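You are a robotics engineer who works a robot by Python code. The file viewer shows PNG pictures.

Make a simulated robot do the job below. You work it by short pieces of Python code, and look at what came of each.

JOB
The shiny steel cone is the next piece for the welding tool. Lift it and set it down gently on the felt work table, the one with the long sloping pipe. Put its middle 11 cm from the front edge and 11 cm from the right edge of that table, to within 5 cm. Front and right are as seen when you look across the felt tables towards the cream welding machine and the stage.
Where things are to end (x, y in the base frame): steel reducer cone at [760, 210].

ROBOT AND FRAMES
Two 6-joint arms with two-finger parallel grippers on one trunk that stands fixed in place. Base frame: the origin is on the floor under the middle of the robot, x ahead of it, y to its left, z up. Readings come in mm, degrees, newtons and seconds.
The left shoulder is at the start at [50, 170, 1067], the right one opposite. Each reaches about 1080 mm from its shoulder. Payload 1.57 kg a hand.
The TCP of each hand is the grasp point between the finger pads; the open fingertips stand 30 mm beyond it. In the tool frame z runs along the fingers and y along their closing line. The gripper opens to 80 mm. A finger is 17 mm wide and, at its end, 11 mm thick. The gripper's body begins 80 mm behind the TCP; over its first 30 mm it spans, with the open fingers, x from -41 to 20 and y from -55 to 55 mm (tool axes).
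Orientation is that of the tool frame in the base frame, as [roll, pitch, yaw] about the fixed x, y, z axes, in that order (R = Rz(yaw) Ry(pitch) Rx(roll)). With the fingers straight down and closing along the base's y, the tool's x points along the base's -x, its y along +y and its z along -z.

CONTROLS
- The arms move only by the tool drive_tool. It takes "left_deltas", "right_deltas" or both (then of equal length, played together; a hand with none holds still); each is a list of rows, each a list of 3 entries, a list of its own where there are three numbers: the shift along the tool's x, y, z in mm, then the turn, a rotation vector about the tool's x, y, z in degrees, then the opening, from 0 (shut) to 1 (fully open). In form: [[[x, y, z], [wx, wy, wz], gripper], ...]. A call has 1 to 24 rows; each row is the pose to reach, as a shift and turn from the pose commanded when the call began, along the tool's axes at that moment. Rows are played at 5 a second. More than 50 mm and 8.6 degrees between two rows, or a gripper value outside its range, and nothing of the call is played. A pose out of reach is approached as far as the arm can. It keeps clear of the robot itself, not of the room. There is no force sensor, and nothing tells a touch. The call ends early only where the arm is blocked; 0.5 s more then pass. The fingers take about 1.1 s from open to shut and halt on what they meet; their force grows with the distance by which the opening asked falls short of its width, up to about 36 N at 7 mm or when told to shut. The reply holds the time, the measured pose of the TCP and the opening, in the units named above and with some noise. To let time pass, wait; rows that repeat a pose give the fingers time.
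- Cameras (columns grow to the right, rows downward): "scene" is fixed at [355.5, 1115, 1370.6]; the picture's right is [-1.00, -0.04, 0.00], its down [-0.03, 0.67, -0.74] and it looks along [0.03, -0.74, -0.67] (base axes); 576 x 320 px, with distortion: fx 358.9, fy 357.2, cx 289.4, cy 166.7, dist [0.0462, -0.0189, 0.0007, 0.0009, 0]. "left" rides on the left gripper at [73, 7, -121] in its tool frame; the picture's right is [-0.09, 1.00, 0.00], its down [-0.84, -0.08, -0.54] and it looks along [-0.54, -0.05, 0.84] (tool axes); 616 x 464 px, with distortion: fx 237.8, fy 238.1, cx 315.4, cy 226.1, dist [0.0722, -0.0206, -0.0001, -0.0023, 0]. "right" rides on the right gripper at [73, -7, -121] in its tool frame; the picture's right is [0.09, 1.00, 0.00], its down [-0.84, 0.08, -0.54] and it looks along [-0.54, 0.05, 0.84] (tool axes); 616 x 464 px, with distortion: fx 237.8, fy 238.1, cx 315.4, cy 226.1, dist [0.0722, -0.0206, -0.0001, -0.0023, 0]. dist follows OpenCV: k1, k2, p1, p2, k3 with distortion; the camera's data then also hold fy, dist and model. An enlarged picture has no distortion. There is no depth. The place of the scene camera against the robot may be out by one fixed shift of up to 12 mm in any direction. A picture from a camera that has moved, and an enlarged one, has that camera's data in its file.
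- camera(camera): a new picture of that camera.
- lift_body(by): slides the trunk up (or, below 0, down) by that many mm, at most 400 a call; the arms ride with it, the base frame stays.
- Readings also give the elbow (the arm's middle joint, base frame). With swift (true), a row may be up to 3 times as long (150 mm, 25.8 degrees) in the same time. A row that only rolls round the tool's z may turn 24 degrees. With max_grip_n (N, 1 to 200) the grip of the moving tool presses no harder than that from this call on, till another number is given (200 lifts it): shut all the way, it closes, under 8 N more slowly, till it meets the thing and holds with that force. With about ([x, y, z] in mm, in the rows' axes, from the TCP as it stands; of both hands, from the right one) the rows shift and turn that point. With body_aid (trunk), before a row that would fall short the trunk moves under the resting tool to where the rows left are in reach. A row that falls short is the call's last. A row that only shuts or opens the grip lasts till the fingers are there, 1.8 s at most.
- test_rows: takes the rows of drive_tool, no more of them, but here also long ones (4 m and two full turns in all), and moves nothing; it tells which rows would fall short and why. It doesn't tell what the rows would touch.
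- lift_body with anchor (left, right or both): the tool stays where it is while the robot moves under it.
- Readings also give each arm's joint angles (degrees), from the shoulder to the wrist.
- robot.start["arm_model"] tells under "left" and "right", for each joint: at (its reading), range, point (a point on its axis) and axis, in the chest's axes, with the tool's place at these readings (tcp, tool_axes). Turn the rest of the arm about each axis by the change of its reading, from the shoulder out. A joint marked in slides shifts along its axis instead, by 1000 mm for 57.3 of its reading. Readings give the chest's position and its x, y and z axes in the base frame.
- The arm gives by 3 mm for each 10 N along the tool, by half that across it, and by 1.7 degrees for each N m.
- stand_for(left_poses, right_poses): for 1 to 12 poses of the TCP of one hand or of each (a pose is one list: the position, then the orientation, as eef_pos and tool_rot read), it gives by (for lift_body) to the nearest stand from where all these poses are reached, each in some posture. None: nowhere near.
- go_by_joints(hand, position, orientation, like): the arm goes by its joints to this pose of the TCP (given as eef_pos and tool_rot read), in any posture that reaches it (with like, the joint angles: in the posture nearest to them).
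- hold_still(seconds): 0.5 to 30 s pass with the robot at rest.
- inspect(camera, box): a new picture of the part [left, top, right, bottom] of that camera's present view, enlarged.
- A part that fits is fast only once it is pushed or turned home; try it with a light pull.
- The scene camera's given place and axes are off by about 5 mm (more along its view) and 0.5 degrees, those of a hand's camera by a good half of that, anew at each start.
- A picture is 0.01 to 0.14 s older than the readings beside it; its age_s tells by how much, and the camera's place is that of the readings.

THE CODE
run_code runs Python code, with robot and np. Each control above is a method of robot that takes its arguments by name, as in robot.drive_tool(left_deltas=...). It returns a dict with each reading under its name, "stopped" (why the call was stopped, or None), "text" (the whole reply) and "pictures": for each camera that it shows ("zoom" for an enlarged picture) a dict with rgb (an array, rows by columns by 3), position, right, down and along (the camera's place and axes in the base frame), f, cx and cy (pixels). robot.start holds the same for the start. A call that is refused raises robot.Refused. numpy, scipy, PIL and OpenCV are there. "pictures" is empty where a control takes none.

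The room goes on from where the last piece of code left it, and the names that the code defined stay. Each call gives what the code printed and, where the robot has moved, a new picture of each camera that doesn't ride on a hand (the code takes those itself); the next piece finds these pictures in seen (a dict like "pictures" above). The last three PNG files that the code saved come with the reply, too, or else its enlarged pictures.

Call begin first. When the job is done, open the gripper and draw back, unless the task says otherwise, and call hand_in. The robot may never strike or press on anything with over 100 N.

Request:
begin()

```text
The code runs in /workdir/runs/start0.
time: 0.0
left_eef_pos: [793.1, 170.3, 845.9]
left_tool_rot: [-180.0, -0.1, 179.9]
left_finger_gap: 80.0
left_joint angles: [0.0, 0.0, 9.0, 10.6, 0.0, -90.0, 0.0]
left_elbow: [692.3, 170.1, 1067.2]
right_eef_pos: [793.2, -169.0, 845.0]
right_tool_rot: [-179.9, -0.1, -179.9]
right_finger_gap: 80.1
right_joint angles: [0.0, 0.0, 8.5, 11.1, 0.0, -90.0, 0.0]
right_elbow: [693.7, -170.2, 1066.9]
trunk travel left (down, up): [-572.0, 398.0]
chest position: [0.8, -0.0, 1065.9]
chest axes: [[1.0, 0.0, -0.0009], [0.0, 1.0, 0.0], [0.0009, 0.0, 1.0]]
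at 0 s; pictures: scene
```

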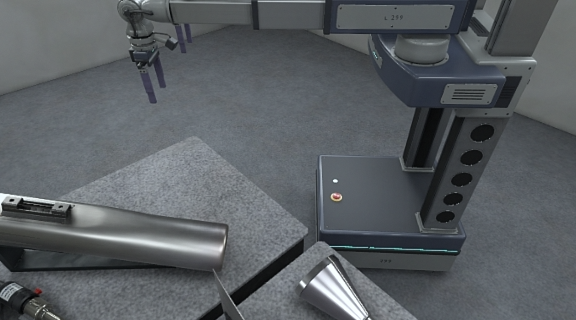

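```python
import json
print(robot.start.keys())
print(robot.start['arm_model'])
from PIL import Image
r=robot.camera(camera='left'); print(r['text']); L=r['pictures']['left']
r=robot.camera(camera='right'); R_=r['pictures']['right']
Image.fromarray(L['rgb']).resize((1232,928),Image.LANCZOS).save('l.png')
Image.fromarray(R_['rgb']).resize((1232,928),Image.LANCZOS).save('r.png')
S=robot.start['pictures']['scene']
Image.fromarray(S['rgb']).resize((576*3,960),Image.LANCZOS).save('s.png')
print({k:v for k,v in L.items() if k!='rgb'})
print({k:v for k,v in S.items() if k!='rgb'})
```

```text
dict_keys(['stopped', 'text', 'time', 'left_eef_pos', 'left_tool_rot', 'left_finger_gap', 'left_joint angles', 'left_elbow', 'right_eef_pos', 'right_tool_rot', 'right_finger_gap', 'right_joint angles', 'right_elbow', 'trunk travel left (down, up)', 'chest position', 'chest axes', 'pictures', 'arm_model'])
{'left': {'at': [0.0, 0.0, 8.98, 10.64, 0.0, -90.0, 0.0], 'range': [[-107.0, 107.0], [0.0, 0.0], [0.0, 14.0], [0.0, 14.0], [-164.0, 164.0], [-115.0, 115.0], [-172.0, 172.0]], 'point': [[49.1, 170.0, -109.3], [49.0, 170.0, 0.7], [485.8, 170.0, 1.1], [691.6, 170.0, 1.3], [691.6, 170.0, 1.3], [791.6, 170.0, 1.4], [791.6, 170.0, -63.6]], 'axis': [[-0.0009, 0.0, 1.0], [0.0, 0.0, 0.0], [1.0, 0.0, 0.0009], [1.0, 0.0, 0.0009], [-1.0, 0.0, -0.0009], [0.0, -1.0, -0.0001], [-0.0009, -0.0001, 1.0]], 'slides': [False, False, True, True, False, False, False], 'tcp': [791.8, 170.0, -218.6], 'tool_axes': [[-1.0, 0.0, -0.0009], [0.0, 1.0, 0.0001], [0.0009, 0.0001, -1.0]]}, 'right': {'at': [0.0, 0.0, 8.49, 11.13, 0.0, -90.0, 0.0], 'range': [[-107.0, 107.0], [0.0, 0.0], [0.0, 14.0], [0.0, 14.0], [-164.0, 164.0], [-115.0, 115.0], [-172.0, 172.0]], 'point': [[49.1, -170.0, -109.3], [49.0, -170.0, 0.7], [477.3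, -170.0, 1.1], [691.6, -170.0, 1.3], [691.6, -170.0, 1.3], [791.6, -170.0, 1.4], [791.6, -170.0, -63.6]], 'axis': [[0.0009, 0.0, -1.0], [0.0, 0.0, 0.0], [1.0, 0.0, 0.0009], [1.0, 0.0, 0.0009], [1.0, 0.0, 0.0009], [0.0, -1.0, 0.0], [0.0009, 0.0, -1.0]], 'slides': [False, False, True, True, False, False, False], 'tcp': [791.8, -170.0, -218.6], 'tool_axes': [[-1.0, 0.0, -0.0009], [0.0, 1.0, 0.0], [0.0009, 0.0, -1.0]]}}
taken
{'position': array([720.9, 177.8, 966.7]), 'right': array([ 9.300e-02,  9.957e-01, -1.000e-04]), 'down': array([ 0.8368, -0.078 ,  0.5419]), 'along': array([ 0.5396, -0.0506, -0.8404]), 'f': 237.8, 'cx': 315.4, 'cy': 226.1, 'fy': 238.1, 'dist': array([ 0.0722, -0.0206, -0.0001, -0.0023,  0.    ]), 'model': 'radial', 'age_s': 0.035}
{'position': array([ 355.5, 1115. , 1370.6]), 'right': array([-0.9992, -0.0402,  0.    ]), 'down': array([-0.0268,  0.6667, -0.7448]), 'along': array([ 0.0299, -0.7442, -0.6673]), 'f': 358.9, 'cx': 289.4, 'cy': 166.7, 'fy': 357.2, 'dist': array([ 0.0462, -0.0189,  0.0007,  0.0009,  0.    ]), 'model': 'radial', 'age_s': 0.089}
at 0 s; pictures: l.png, r.png, s.png
```

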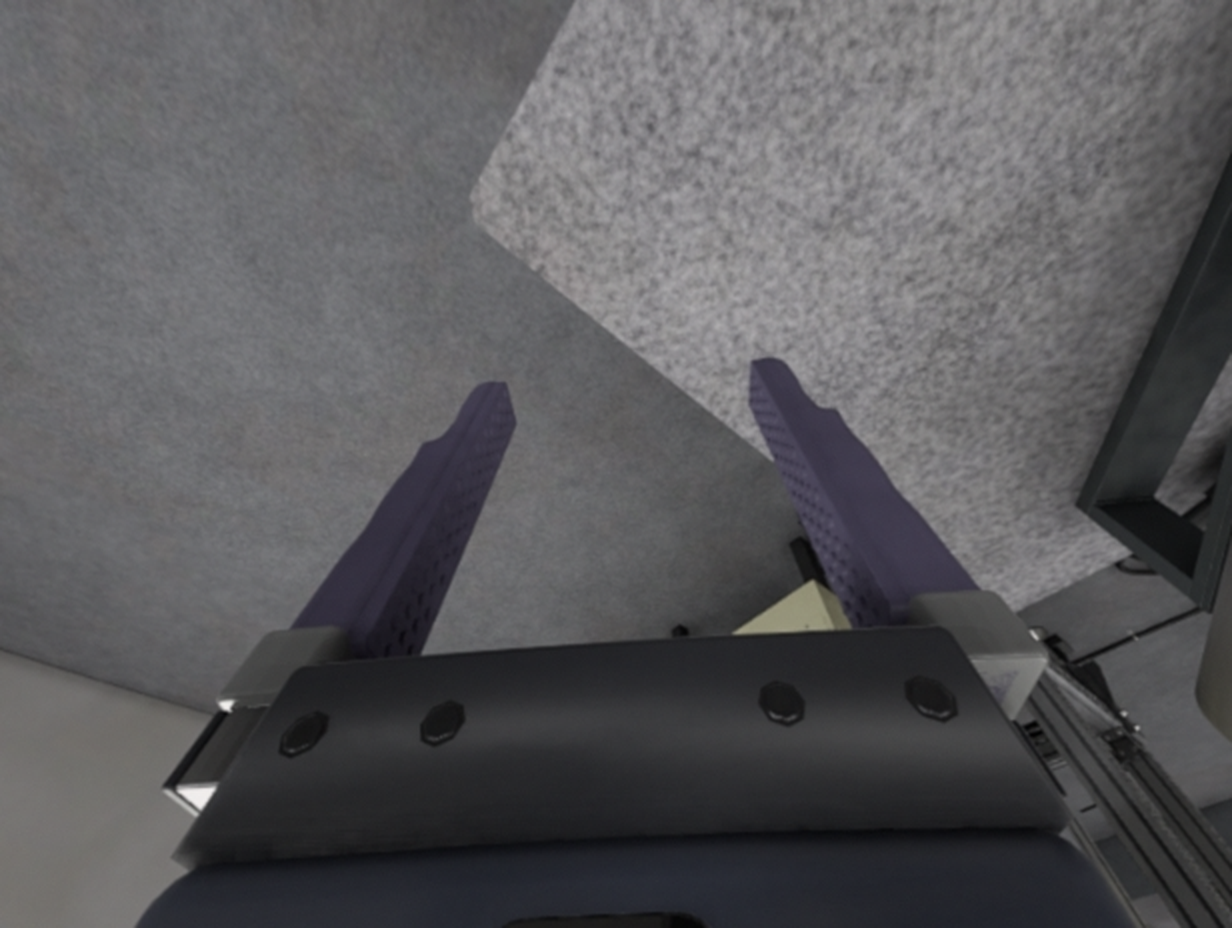

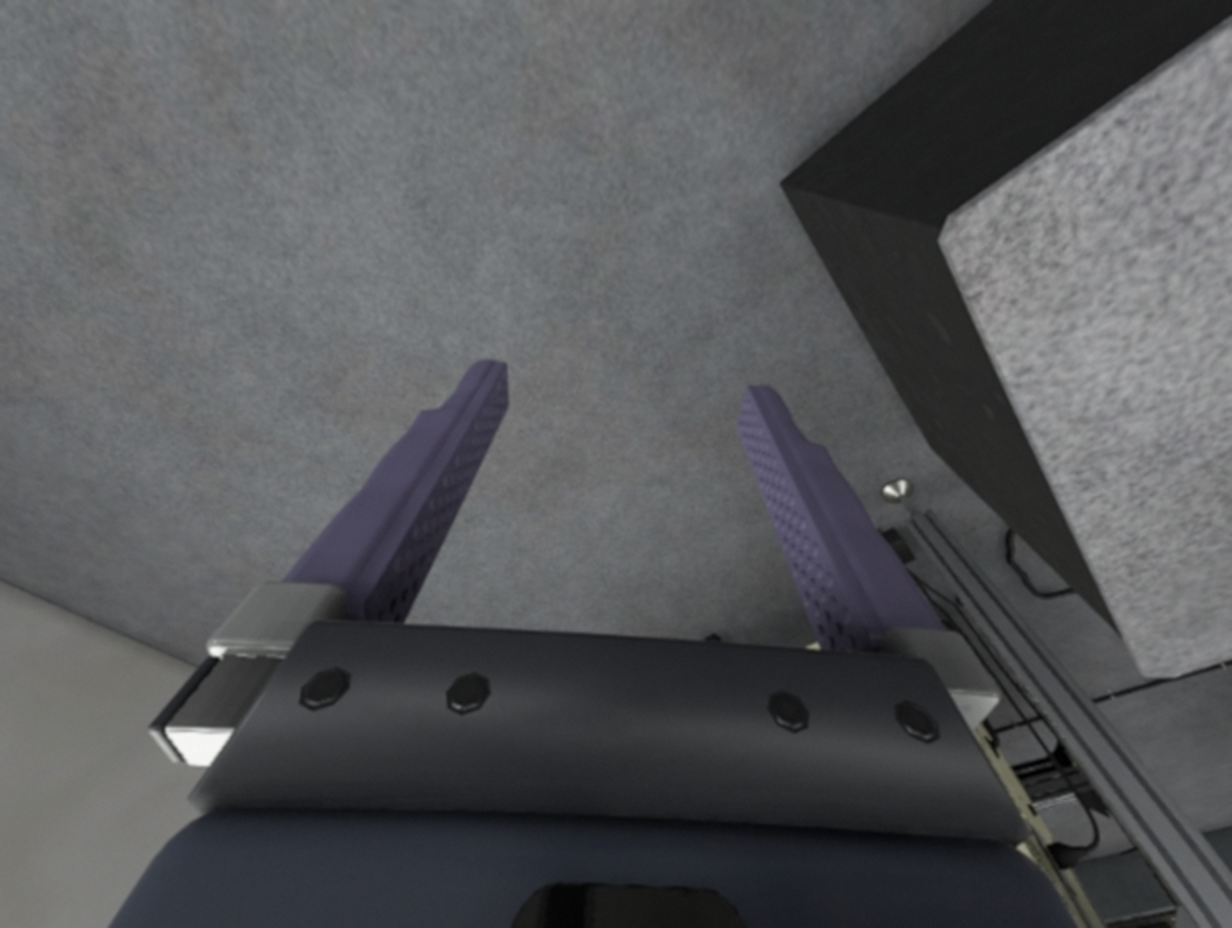

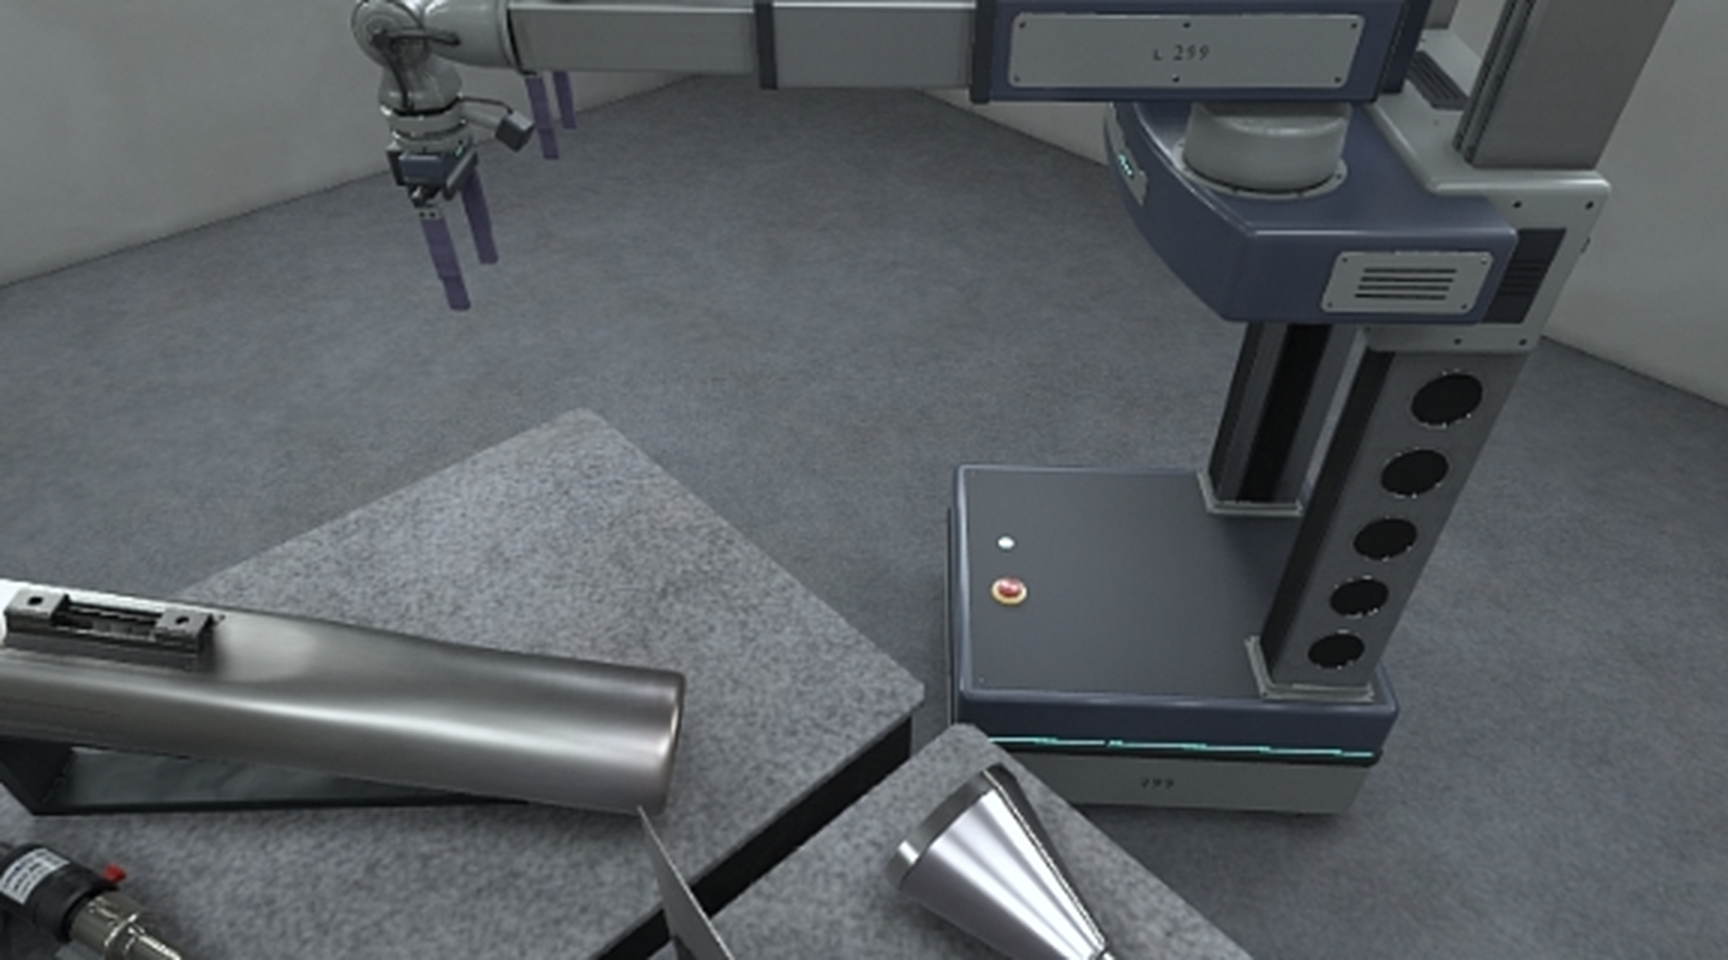

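```python
import cv2
from scipy.spatial.transform import Rotation as Rot
def Kof(P): return np.array([[P['f'],0,P['cx']],[0,P.get('fy',P['f']),P['cy']],[0,0,1.]])
def dof(P): return np.array(P.get('dist',np.zeros(5)),float)
def ray(P,u,v):
    n=cv2.undistortPoints(np.array([[[u,v]]],float),Kof(P),dof(P))[0,0]
    d=n[0]*np.array(P['right'])+n[1]*np.array(P['down'])+np.array(P['along'])
    return np.array(P['position'],float),d/np.linalg.norm(d)
def onz(P,u,v,z):
    o,d=ray(P,u,v); return o+d*(z-o[2])/d[2]
def tri(obs):
    A=np.zeros((3,3));b=np.zeros(3);rs=[ray(*o) for o in obs]
    for o,d in rs:
        M=np.eye(3)-np.outer(d,d);A+=M;b+=M@o
    x=np.linalg.solve(A,b)
    return x,[float(np.linalg.norm(np.cross(x-o,d))) for o,d in rs]
def proj(P,X):
    X=np.atleast_2d(np.array(X,float))-np.array(P['position'])
    C=X@np.array([P['right'],P['down'],P['along']]).T
    return cv2.projectPoints(C,np.zeros(3),np.zeros(3),Kof(P),dof(P))[0][:,0]
np.set_printoptions(precision=1,suppress=True)
x,e=tri([(L,237,104),(R_,471,115),(S,195,136)]);print(x,e)
z=x[2]
for n,(u,v) in dict(c1=(585,408),c2=(924,690),t2=(965,725),t2r=(1250,958),far=(170,600),cone_a=(1000,770),cone_b=(890,880),cone_s=(1105,955)).items():
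    print(n,onz(S,u/3,v/3,z),onz(S,u/3,v/3,z+45))
r=robot.inspect(camera='scene',box=[270,224,400,320])
r=robot.inspect(camera='scene',box=[0,170,270,320])
```

```text
[752.8  60.1 567.1] [1.5078830428098653, 4.29050320733812, 4.8575553599542705]
c1 [747.4  62.  567.1] [725.5 121.  612.1]
c2 [328.9 483.1 567.1] [330.3 518.5 612.1]
t2 [291.8 521.2 567.1] [295.4 554.5 612.1]
t2r [ 84.6 724.2 567.1] [ 99.8 746.1 612.1]
far [1083.3  396.8  567.1] [1042.5  437.   612.1]
cone_a [262.8 567.6 567.1] [268.  598.3 612.1]
cone_b [355.9 674.2 567.1] [355.9 698.8 612.1]
cone_s [192.6 727.3 567.1] [201.8 749.  612.1]
at 0 s; pictures: 004_zoom.png, 005_zoom.png
```

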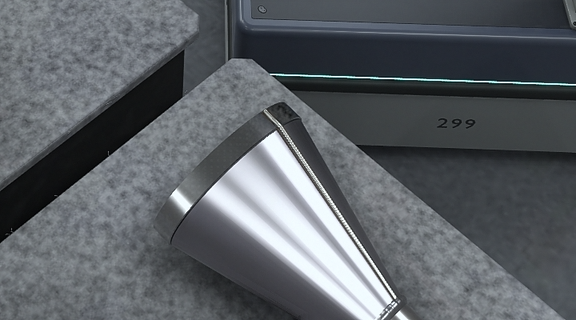

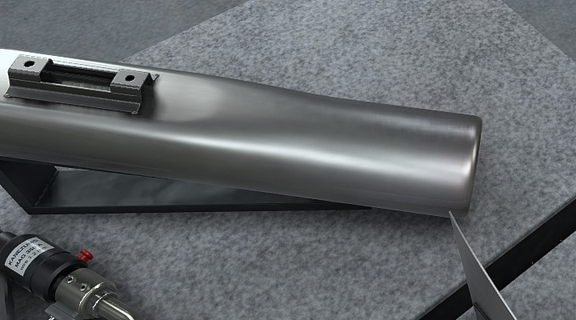

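```python
r=robot.lift_body(by=250);print(r['text'])
last=r
print(robot.test_rows(left_deltas=[[[0,0,30],[0,0,0],1],[[0,0,100],[0,0,0],1],[[0,0,200],[0,0,0],1]])['text'])
def shot(cam='left',name=None,s=2):
    P=robot.camera(camera=cam)['pictures'][cam]
    if name: Image.fromarray(P['rgb']).resize((P['rgb'].shape[1]*s,P['rgb'].shape[0]*s),Image.LANCZOS).save(name)
    return P
L1=shot('left','l.png')
```

```text
time: 3.4
left_eef_pos: [793.2, 169.4, 1095.3]
left_tool_rot: [-180.0, -0.1, 179.9]
left_finger_gap: 80.0
left_joint angles: [0.0, 0.0, 9.0, 10.7, 0.0, -90.1, 0.0]
left_elbow: [693.1, 170.3, 1314.3]
right_eef_pos: [792.7, -169.5, 1095.8]
right_tool_rot: [-179.9, -0.1, -179.9]
right_finger_gap: 80.1
right_joint angles: [0.0, 0.0, 8.5, 11.1, 0.0, -90.1, 0.0]
right_elbow: [692.5, -171.6, 1318.4]
trunk travel left (down, up): [-822.0, 148.0]
chest position: [1.3, 0.6, 1316.7]
chest axes: [[1.0, 0.0, -0.0009], [0.0, 1.0, 0.0], [0.0009, 0.0, 1.0]]
left hand would fall short: row 1, 2, 3 (row 1: the arm can't take that pose from this posture; short by 29.0 mm and 0.0 degrees; the last pose is in reach with the trunk moved by -200.0 mm; with body_aid the robot looks for a place from which the rows are in reach)
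at 3 s; pictures: scene, l.png
```

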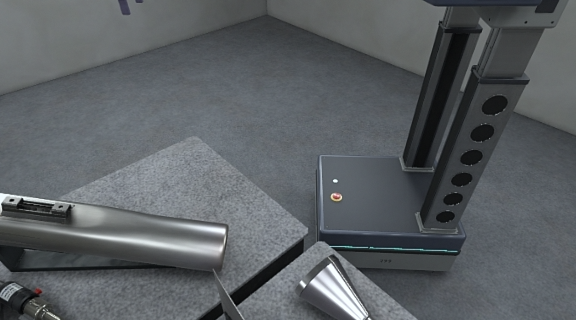

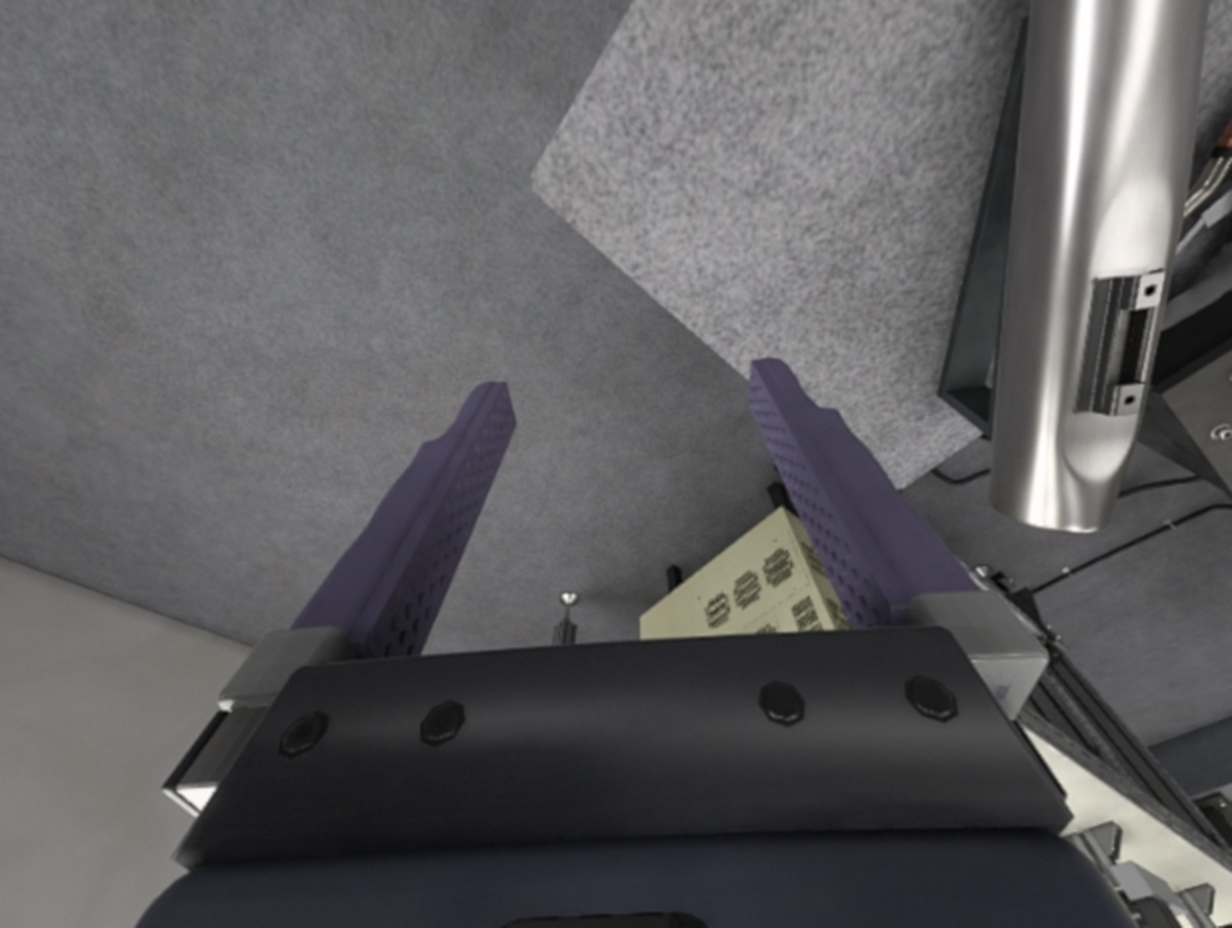

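```python
def Rof(rpy): return Rot.from_euler('xyz',rpy,degrees=True)
def pose(r=None,h='left'):
    r=r or last
    return np.array(r[h+'_eef_pos'],float),Rof(r[h+'_tool_rot'])
def down(yaw): return Rof([180,0,180+yaw])
cmd={'p':np.array([793.,170,1095.7]),'R':down(0),'g':1.0}
def rows_for(wps,step=30,astep=6,g=None,ease=True):
    p0,R0=cmd['p'],cmd['R'];g=cmd['g'] if g is None else g
    rows=[];pp,Rp=p0,R0
    for p,R in wps:
        p=np.array(p,float)
        rv=(Rp.inv()*R).as_rotvec()
        n=max(1,int(np.ceil(max(np.linalg.norm(p-pp)/step,np.degrees(np.linalg.norm(rv))/astep))))
        for i in range(1,n+1):
            t=i/n
            rows.append((pp+(p-pp)*t,Rp*Rot.from_rotvec(rv*t)))
        pp,Rp=p,R
    return rows
def rel(rows,g):
    p0,R0=cmd['p'],cmd['R']
    return [[R0.inv().apply(p-p0).tolist(),np.degrees((R0.inv()*R).as_rotvec()).tolist(),float(g)] for p,R in rows]
def brief(r):
    print('t',r['time'],'pos',r['left_eef_pos'],'rot',r['left_tool_rot'],'gap',r['left_finger_gap'],'j',r['left_joint angles'],'stopped',r['stopped'])
def play(rows,g=None,**kw):
    global last
    g=cmd['g'] if g is None else g
    for i in range(0,len(rows),24):
        ch=rows[i:i+24]
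        r=robot.drive_tool(left_deltas=rel(ch,g),**kw);last=r
        cmd['p'],cmd['R'],cmd['g']=ch[-1][0].copy(),ch[-1][1],g
        if r['stopped']:
            print(r['text']);cmd['p'],cmd['R']=pose(r);break
    brief(r);return r
def move(wps,step=30,astep=6,g=None,**kw): return play(rows_for(wps,step,astep),g,**kw)
def test(wps): print(robot.test_rows(left_deltas=rel([(np.array(p,float),R) for p,R in wps],cmd['g']))['text'])
def lift(by):
    global last
    r=robot.lift_body(by=float(by));last=r;cmd['p']=cmd['p']+[0,0,by];brief(r);return r
def polar(r,a,z=None): return np.array([49.9+r*np.cos(np.radians(a)),170+r*np.sin(np.radians(a)),cmd['p'][2] if z is None else z])
wps=[(polar(600,20),down(20)),(polar(540,42),down(42))]
test(wps)
move(wps,step=40)
L2=shot('left','l2.png')
move([(polar(540,68),down(68))],step=40)
L3=shot('left','l3.png')
```

```text
every row is in reach
t 7.0 pos [447.8, 530.6, 1096.6] rot [-179.9, -0.2, -138.0] gap 80.0 j [42.1, 0.0, 3.2, 4.7, 0.1, -90.2, -0.1] stopped None
t 9.0 pos [252.9, 671.0, 1097.6] rot [179.9, 0.2, -111.9] gap 80.0 j [68.1, 0.0, 3.3, 4.7, 0.0, -89.8, 0.0] stopped None
at 9 s; pictures: scene, l2.png, l3.png
```

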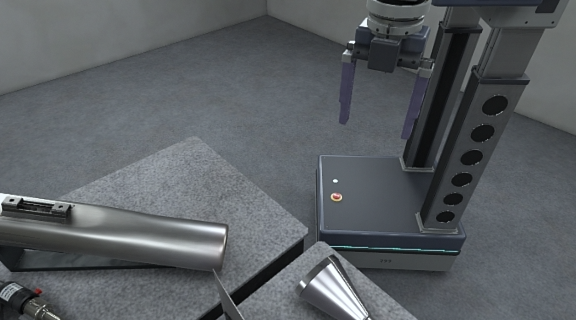

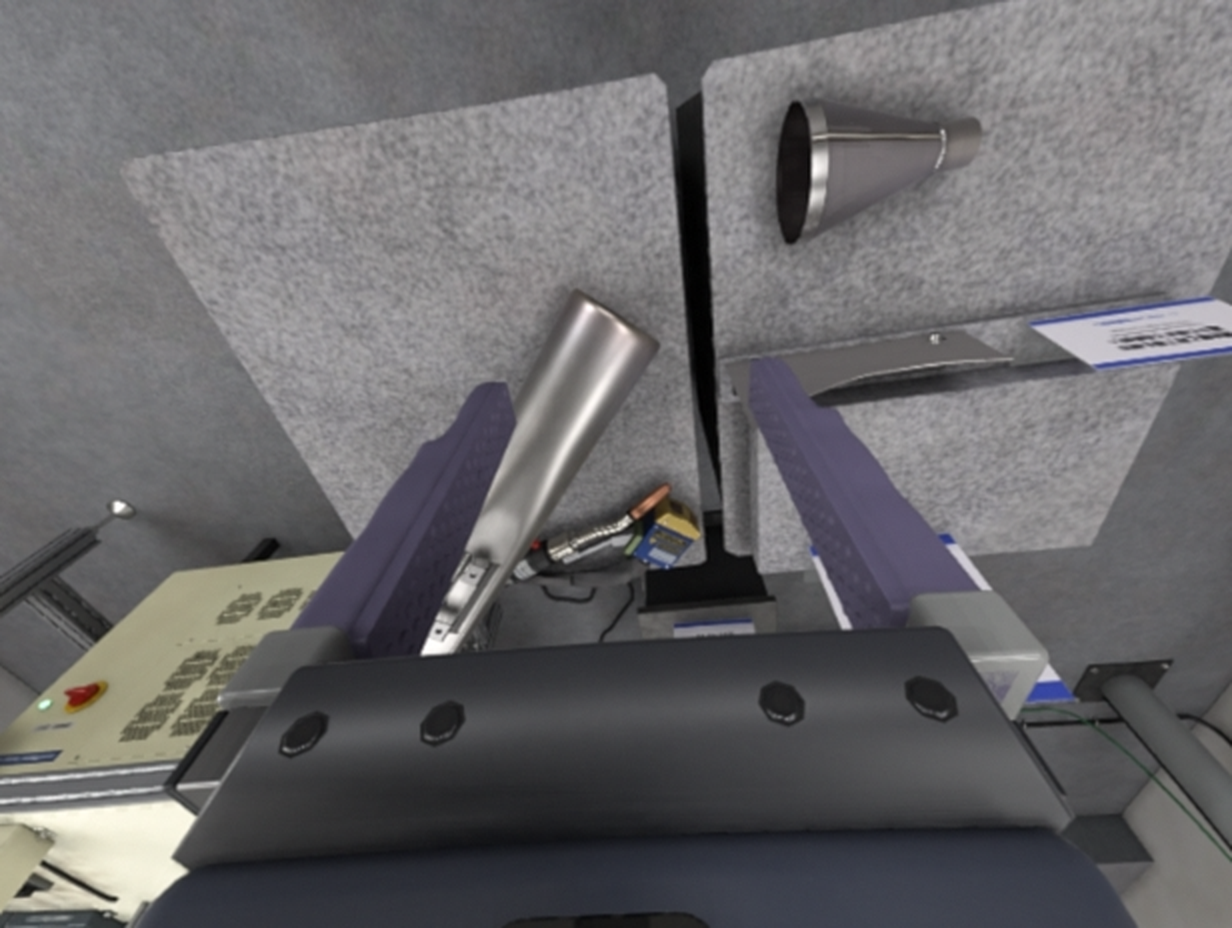

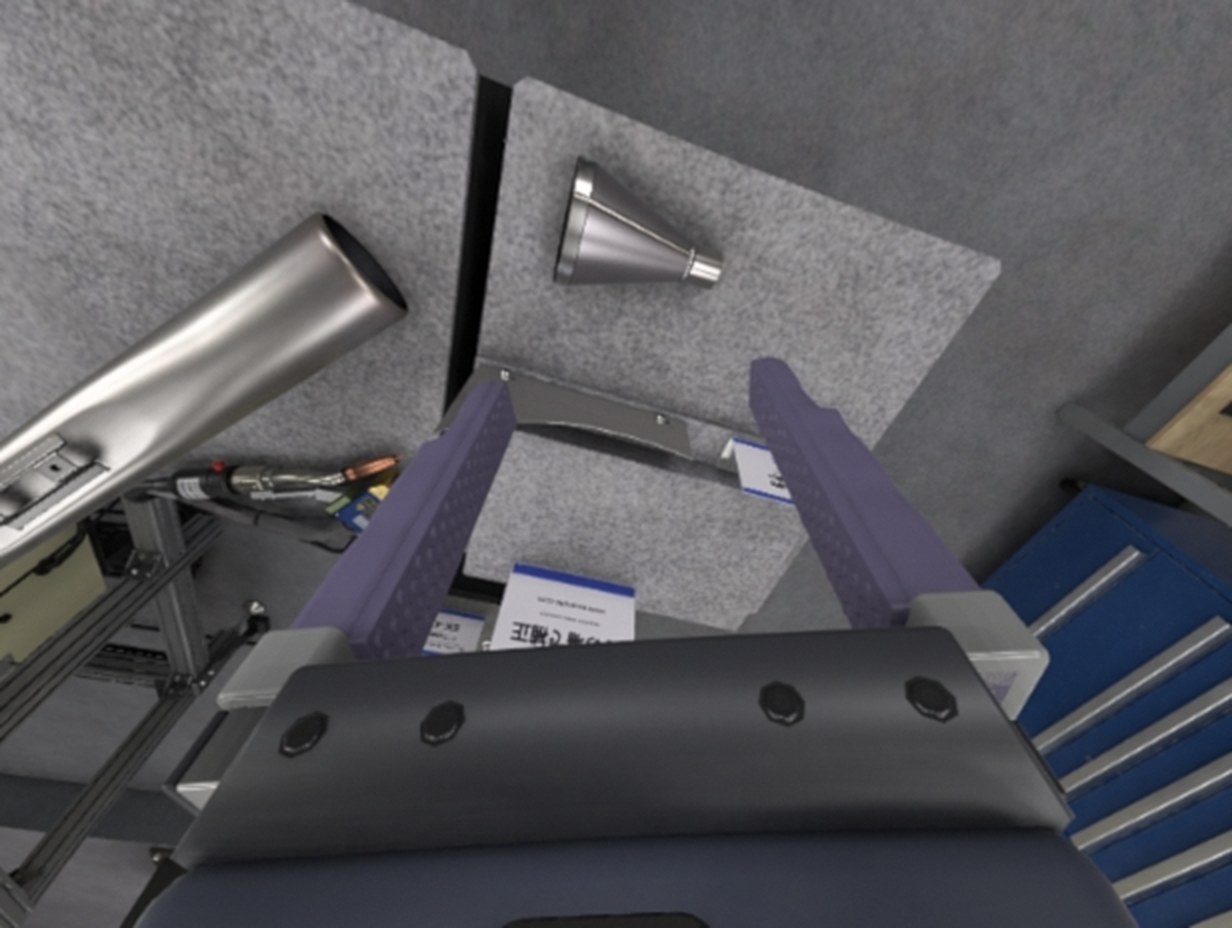

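```python
def zoom(box,cam='left',name=None,s=2):
    P=robot.inspect(camera=cam,box=[int(b) for b in box])['pictures']['zoom']
    if name: Image.fromarray(P['rgb']).resize((P['rgb'].shape[1]*s,P['rgb'].shape[0]*s),Image.LANCZOS).save(name)
    return P
Z3=zoom([255,60,385,158],name='z3.png')
print({k:v for k,v in Z3.items() if k!='rgb'},Z3['rgb'].shape)
for n,a,b in [('t1 FL',(660,76),(470,55)),('t2 FR',(708,66),(522,79)),('pipe end a',(578,291),(323,213)),('pipe end b',(659,345),(408,311)),('small end',(982,136),(722,270)),('seam big',(822,135),(587,198)),('seam small',(941,137),(692,254)),('plate corner',(1012,359),(692,459)),('screw',(936,339),(662,419)),('sign',(1032,324),(734,438)),('sign2',(1097,367),(743,491))]:
    print(n,*tri([(L2,a[0]/2,a[1]/2),(L3,b[0]/2,b[1]/2)]))
```

```text
{'position': array([ 218.1,  605.2, 1216.5]), 'right': array([-0.9,  0.5,  0. ]), 'down': array([0.4, 0.7, 0.5]), 'along': array([ 0.2,  0.5, -0.8]), 'f': 1138.2, 'cx': 285.4, 'cy': 777.8, 'age_s': 0.041} (462, 616, 3)
t1 FL [331.  478.1 589. ] [0.23410564350122784, 0.234105643501214]
t2 FR [295.8 513.6 580.9] [1.0810890067036854, 1.081089006703609]
pipe end a [544.7 521.7 633.6] [1.1264528807178376, 1.1264528807176275]
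pipe end b [539.3 640.7 630.2] [1.0383733470288916, 1.0383733470287067]
small end [181.2 769.3 624.9] [0.02131876036818449, 0.021318760368168738]
seam big [280.7 630.8 661.1] [0.9219465658425472, 0.9219465658425526]
seam small [205.7 736.5 626.6] [0.1068111490598645, 0.10681114905979612]
plate corner [304.1 946.6 703.5] [0.9200256288588434, 0.9200256288585734]
screw [329.5 919.7 621.2] [0.1647958081420654, 0.16479580814198608]
sign [ 249.9 1001.3  614.2] [0.1711265019226613, 0.17112650192277523]
sign2 [ 261.3 1009.3  722.4] [1.8726765047138767, 1.8726765047141951]
at 9 s; pictures: z3.png
```

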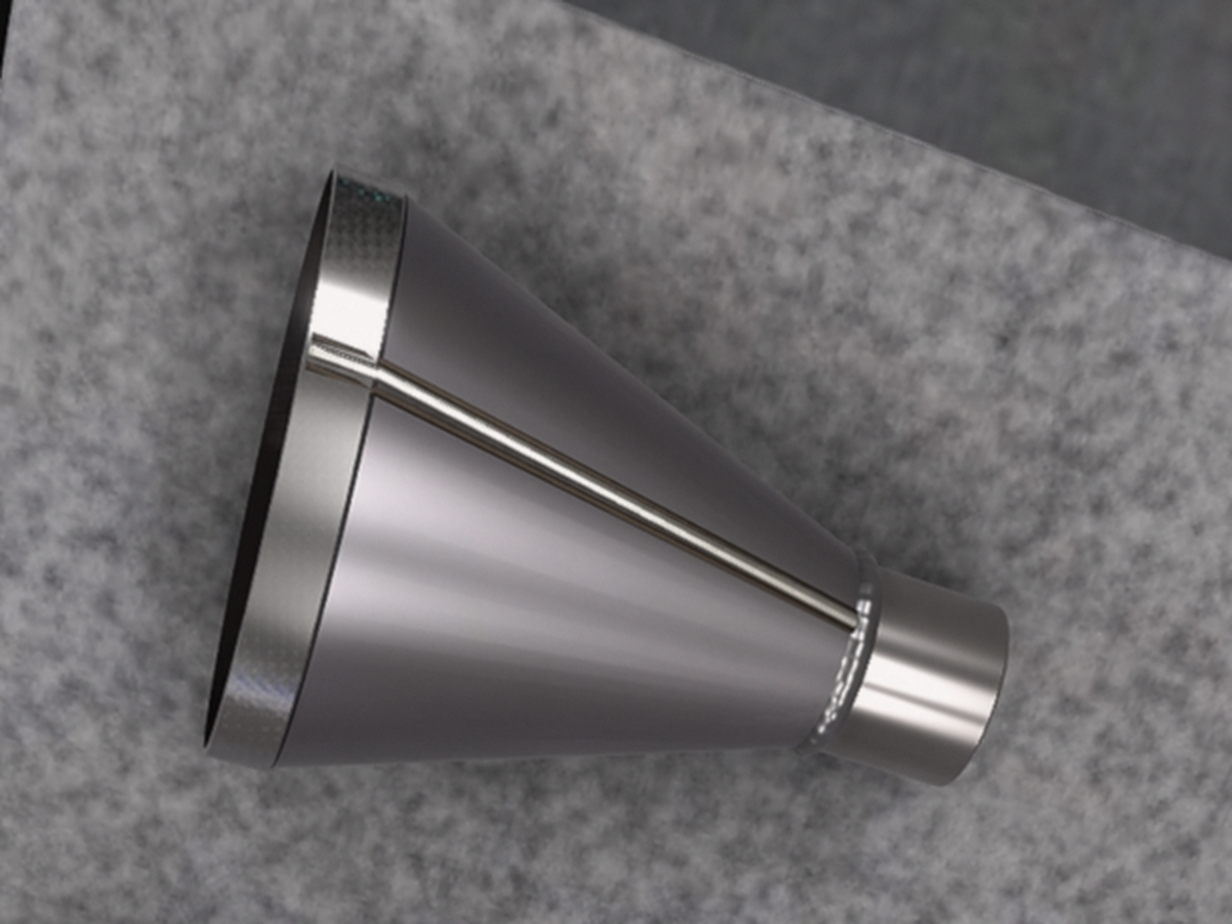

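```python
lift(-240)
L4=shot('left','l4.png')
pts=proj(L4,[[300,640,620],[181,769,610],[262,598,612],[356,698,612]])
print(pts)
c=pts.mean(0);
Z4=zoom([c[0]-110,max(0,c[1]-83),c[0]+110,max(0,c[1]-83)+166],name='z4.png')
```

```text
t 12.2 pos [250.9, 670.7, 857.0] rot [179.9, 0.2, -111.9] gap 80.0 j [68.1, 0.0, 3.3, 4.7, 0.0, -89.8, 0.0] stopped None
[[274.6 128.6]
 [384.  168.5]
 [282.4  81.1]
 [265.5 179.2]]
at 12 s; pictures: scene, l4.png, z4.png
```

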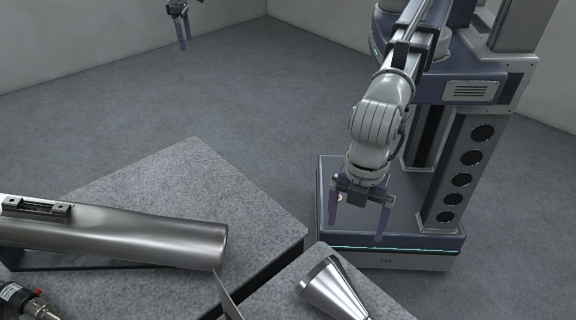

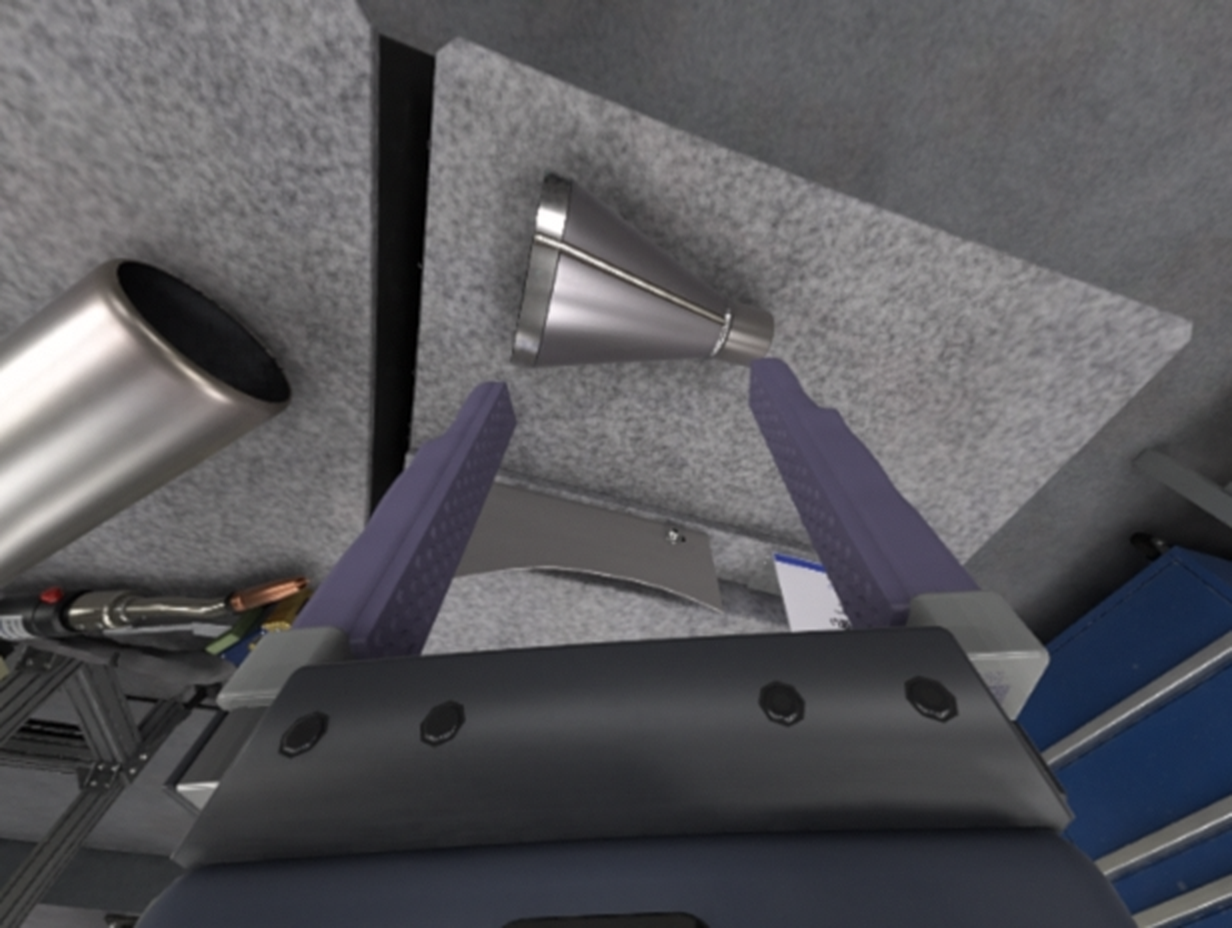

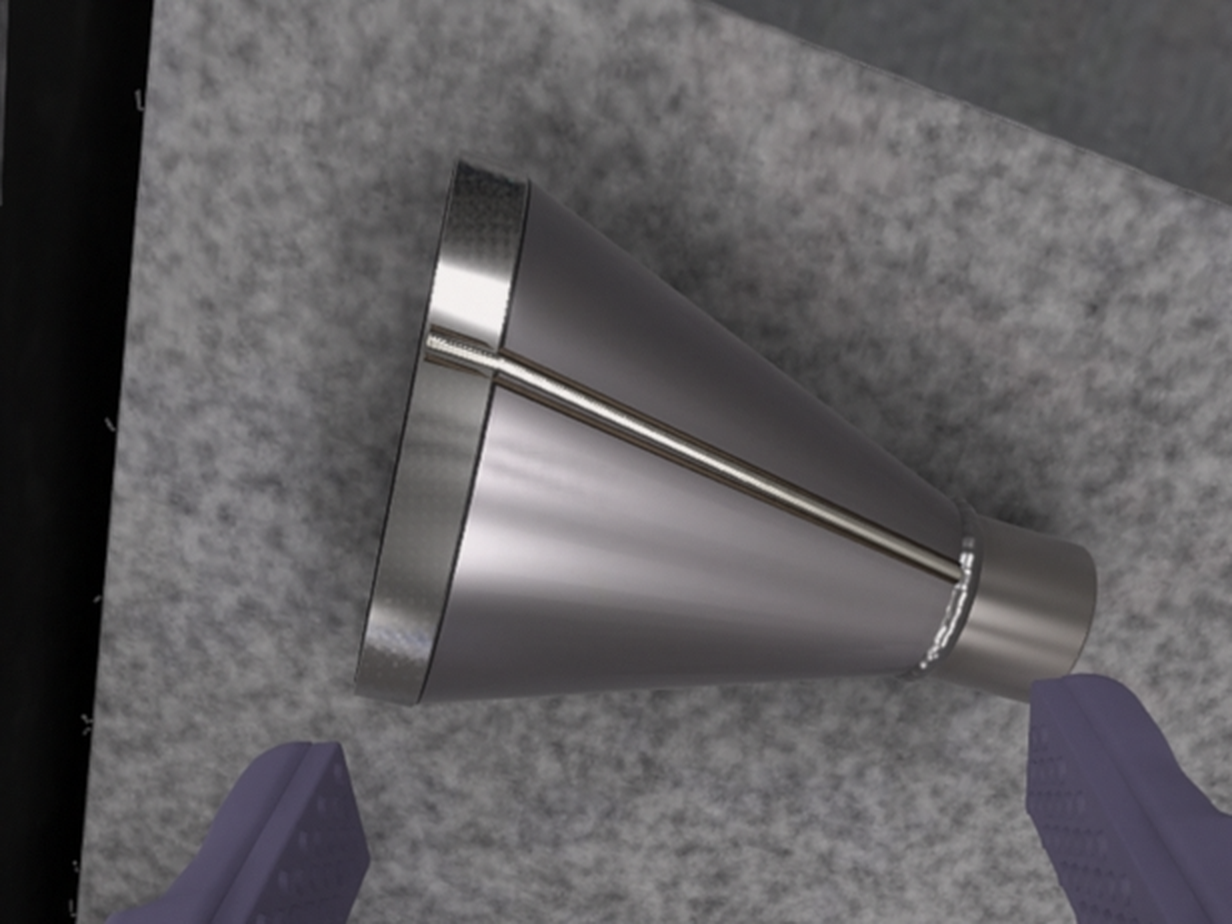

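```python
def zoom_at(pts,name,cam='left',m=20):
    P=shot(cam)
    q=proj(P,pts);lo=q.min(0)-m;hi=q.max(0)+m
    W,H=P['rgb'].shape[1],P['rgb'].shape[0]
    w=max(hi[0]-lo[0],(hi[1]-lo[1])*W/H);h=w*H/W;c=(lo+hi)/2
    x0=np.clip(c[0]-w/2,0,W-w);y0=np.clip(c[1]-h/2,0,H-h)
    return P,zoom([x0,y0,x0+w,y0+h],cam,name)
cp=[[300,640,670],[175,775,590],[262,598,612],[356,698,612],[300,640,560]]
move([(polar(540,50),down(60))],step=35)
L5,Z5=zoom_at(cp,'z5.png')
move([(polar(540,68),down(68)),(polar(600,86),down(60))],step=35)
L6,Z6=zoom_at(cp,'z6.png')
ZS=zoom([270,224,400,320],'scene','zs.png')
```

```text
t 13.0 pos [289.2, 647.4, 854.9] rot [-179.9, 0.1, -114.0] gap 80.0 j [63.3, 0.0, 3.1, 4.5, 0.0, -89.8, 2.7] stopped None
t 14.2 pos [198.4, 686.4, 856.1] rot [180.0, -0.1, -109.2] gap 80.0 j [74.0, 0.0, 3.3, 4.6, -0.1, -90.2, -3.2] stopped None
at 14 s; pictures: scene, z5.png, z6.png, zs.png
```

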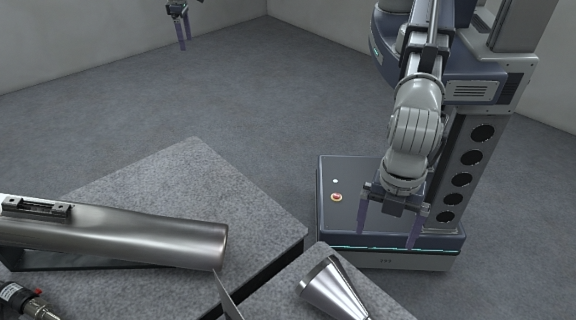

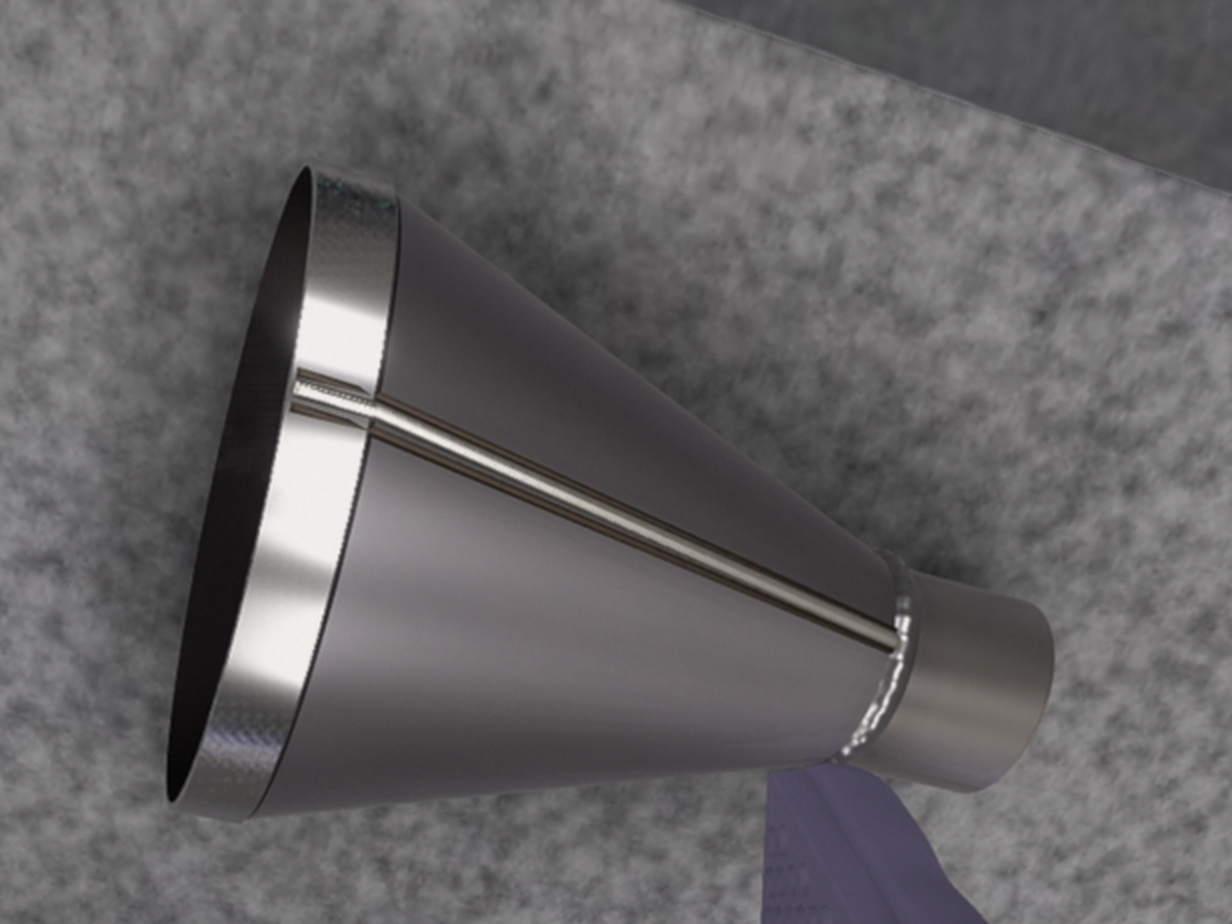

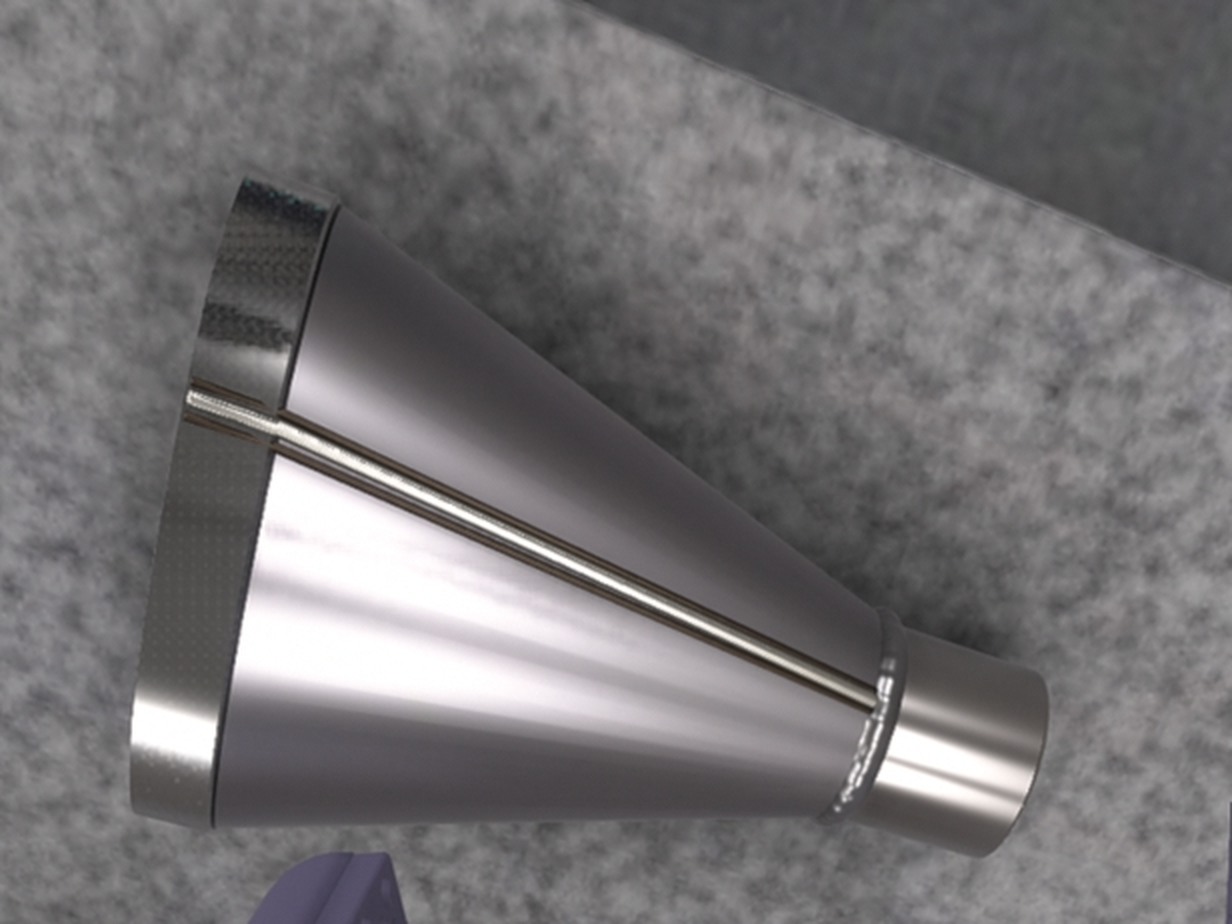

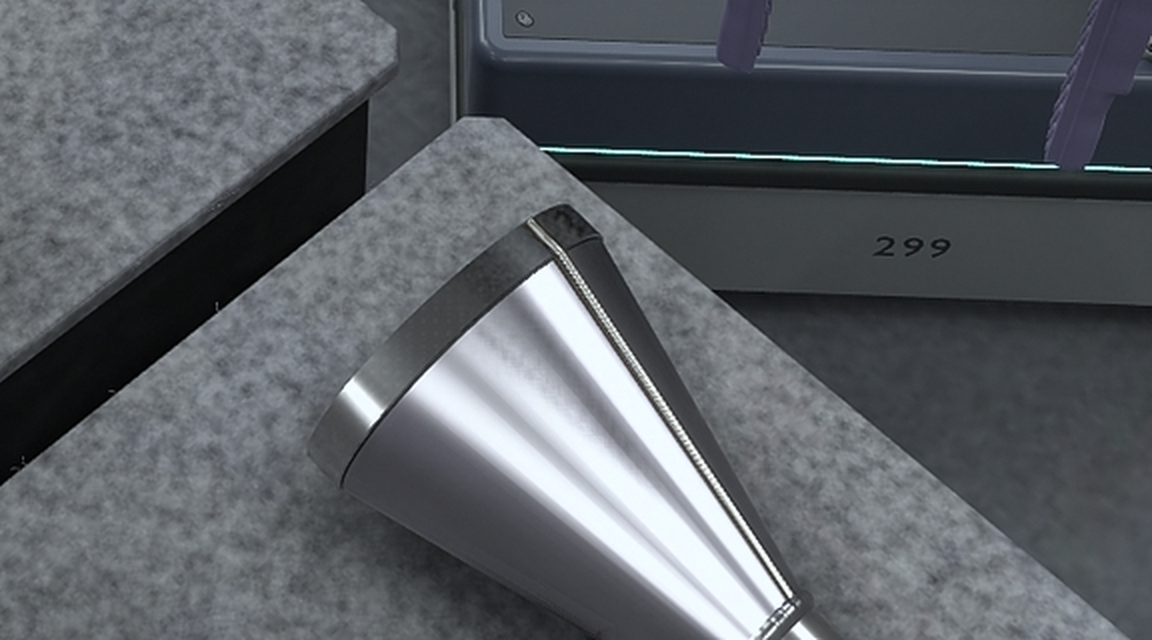

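```python
print(last['text']);print(cmd['p'],cmd['R'].as_euler('xyz',degrees=True))
print([k for k in last])
```

```text
time: 14.2
left_eef_pos: [198.4, 686.4, 856.1]
left_tool_rot: [180.0, -0.1, -109.2]
left_finger_gap: 80.0
left_joint angles: [74.0, 0.0, 3.3, 4.6, -0.1, -90.2, -3.2]
left_elbow: [167.8, 591.4, 1074.9]
left hand out of reach, approached as far as the arm can: row 4 (row 4: the arm can't take that pose from this posture; short by 34.0 mm and 2.0 degrees)
right_eef_pos: [792.5, -170.0, 855.9]
right_tool_rot: [-179.9, -0.1, -179.9]
right_finger_gap: 80.1
right_joint angles: [0.0, 0.0, 8.5, 11.1, 0.0, -90.1, 0.0]
right_elbow: [692.1, -171.9, 1078.8]
left joints allow a turn about the tool's z of: [160.0, -170.0]
trunk travel left (down, up): [-582.0, 388.0]
chest position: [-0.0, 0.9, 1076.4]
chest axes: [[1.0, -0.0001, -0.0003], [0.0001, 1.0, -0.0007], [0.0003, 0.0007, 1.0]]
[ 91.8 768.5 855.7] [ 180.    0. -120.]
['stopped', 'text', 'time', 'left_eef_pos', 'left_tool_rot', 'left_finger_gap', 'left_joint angles', 'left_elbow', 'left hand out of reach, approached as far as the arm can', 'right_eef_pos', 'right_tool_rot', 'right_finger_gap', 'right_joint angles', 'right_elbow', "left joints allow a turn about the tool's z of", 'trunk travel left (down, up)', 'chest position', 'chest axes', 'pictures']
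at 14 s; pictures: none, as the robot has not moved
```

```python
p,R=pose();cmd['p']=p;cmd['R']=down(70.8)
for a in [80,70,64,60,55,45,20]:
    print(a,end=' ');test([(polar(540,a),down(a))])
for rr in [450,500,600,700]:
    print('r',rr,end=' ');test([(polar(rr,74),down(74))])
for y in [40,60,90,120]:
    print('yaw',y,end=' ');test([(cmd['p'],down(y))])
print(robot.test_rows(left_deltas=rel(rows_for([(polar(540,50),down(60))],35),1))['text'])
print(robot.test_rows(left_deltas=rel(rows_for([(polar(540,50),down(60))],15),1))['text'])
```

```text
80 every row is in reach
70 every row is in reach
64 every row is in reach
60 every row is in reach
55 every row is in reach
45 left hand would fall short: row 1 (row 1: the arm can't take that pose from this posture; short by 66.0 mm and 6.0 degrees; no clear posture reaches the last pose from here; with body_aid the robot looks for a place from which the rows are in reach)
20 left hand would fall short: row 1 (row 1: the arm can't take that pose from this posture; short by 267.0 mm and 28.0 degrees; no clear posture reaches the last pose from here; with body_aid the robot looks for a place from which the rows are in reach)
r 450 every row is in reach
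r 500 every row is in reach
r 600 every row is in reach
r 700 every row is in reach
yaw 40 every row is in reach
yaw 60 every row is in reach
yaw 90 every row is in reach
yaw 120 every row is in reach
left hand would fall short: row 5, 6, 7 (row 5: the arm can't take that pose from this posture; short by 10.0 mm and 1.0 degrees; no clear posture reaches the last pose from here; with body_aid the robot looks for a place from which the rows are in reach)
every row is in reach
at 14 s; pictures: scene
```

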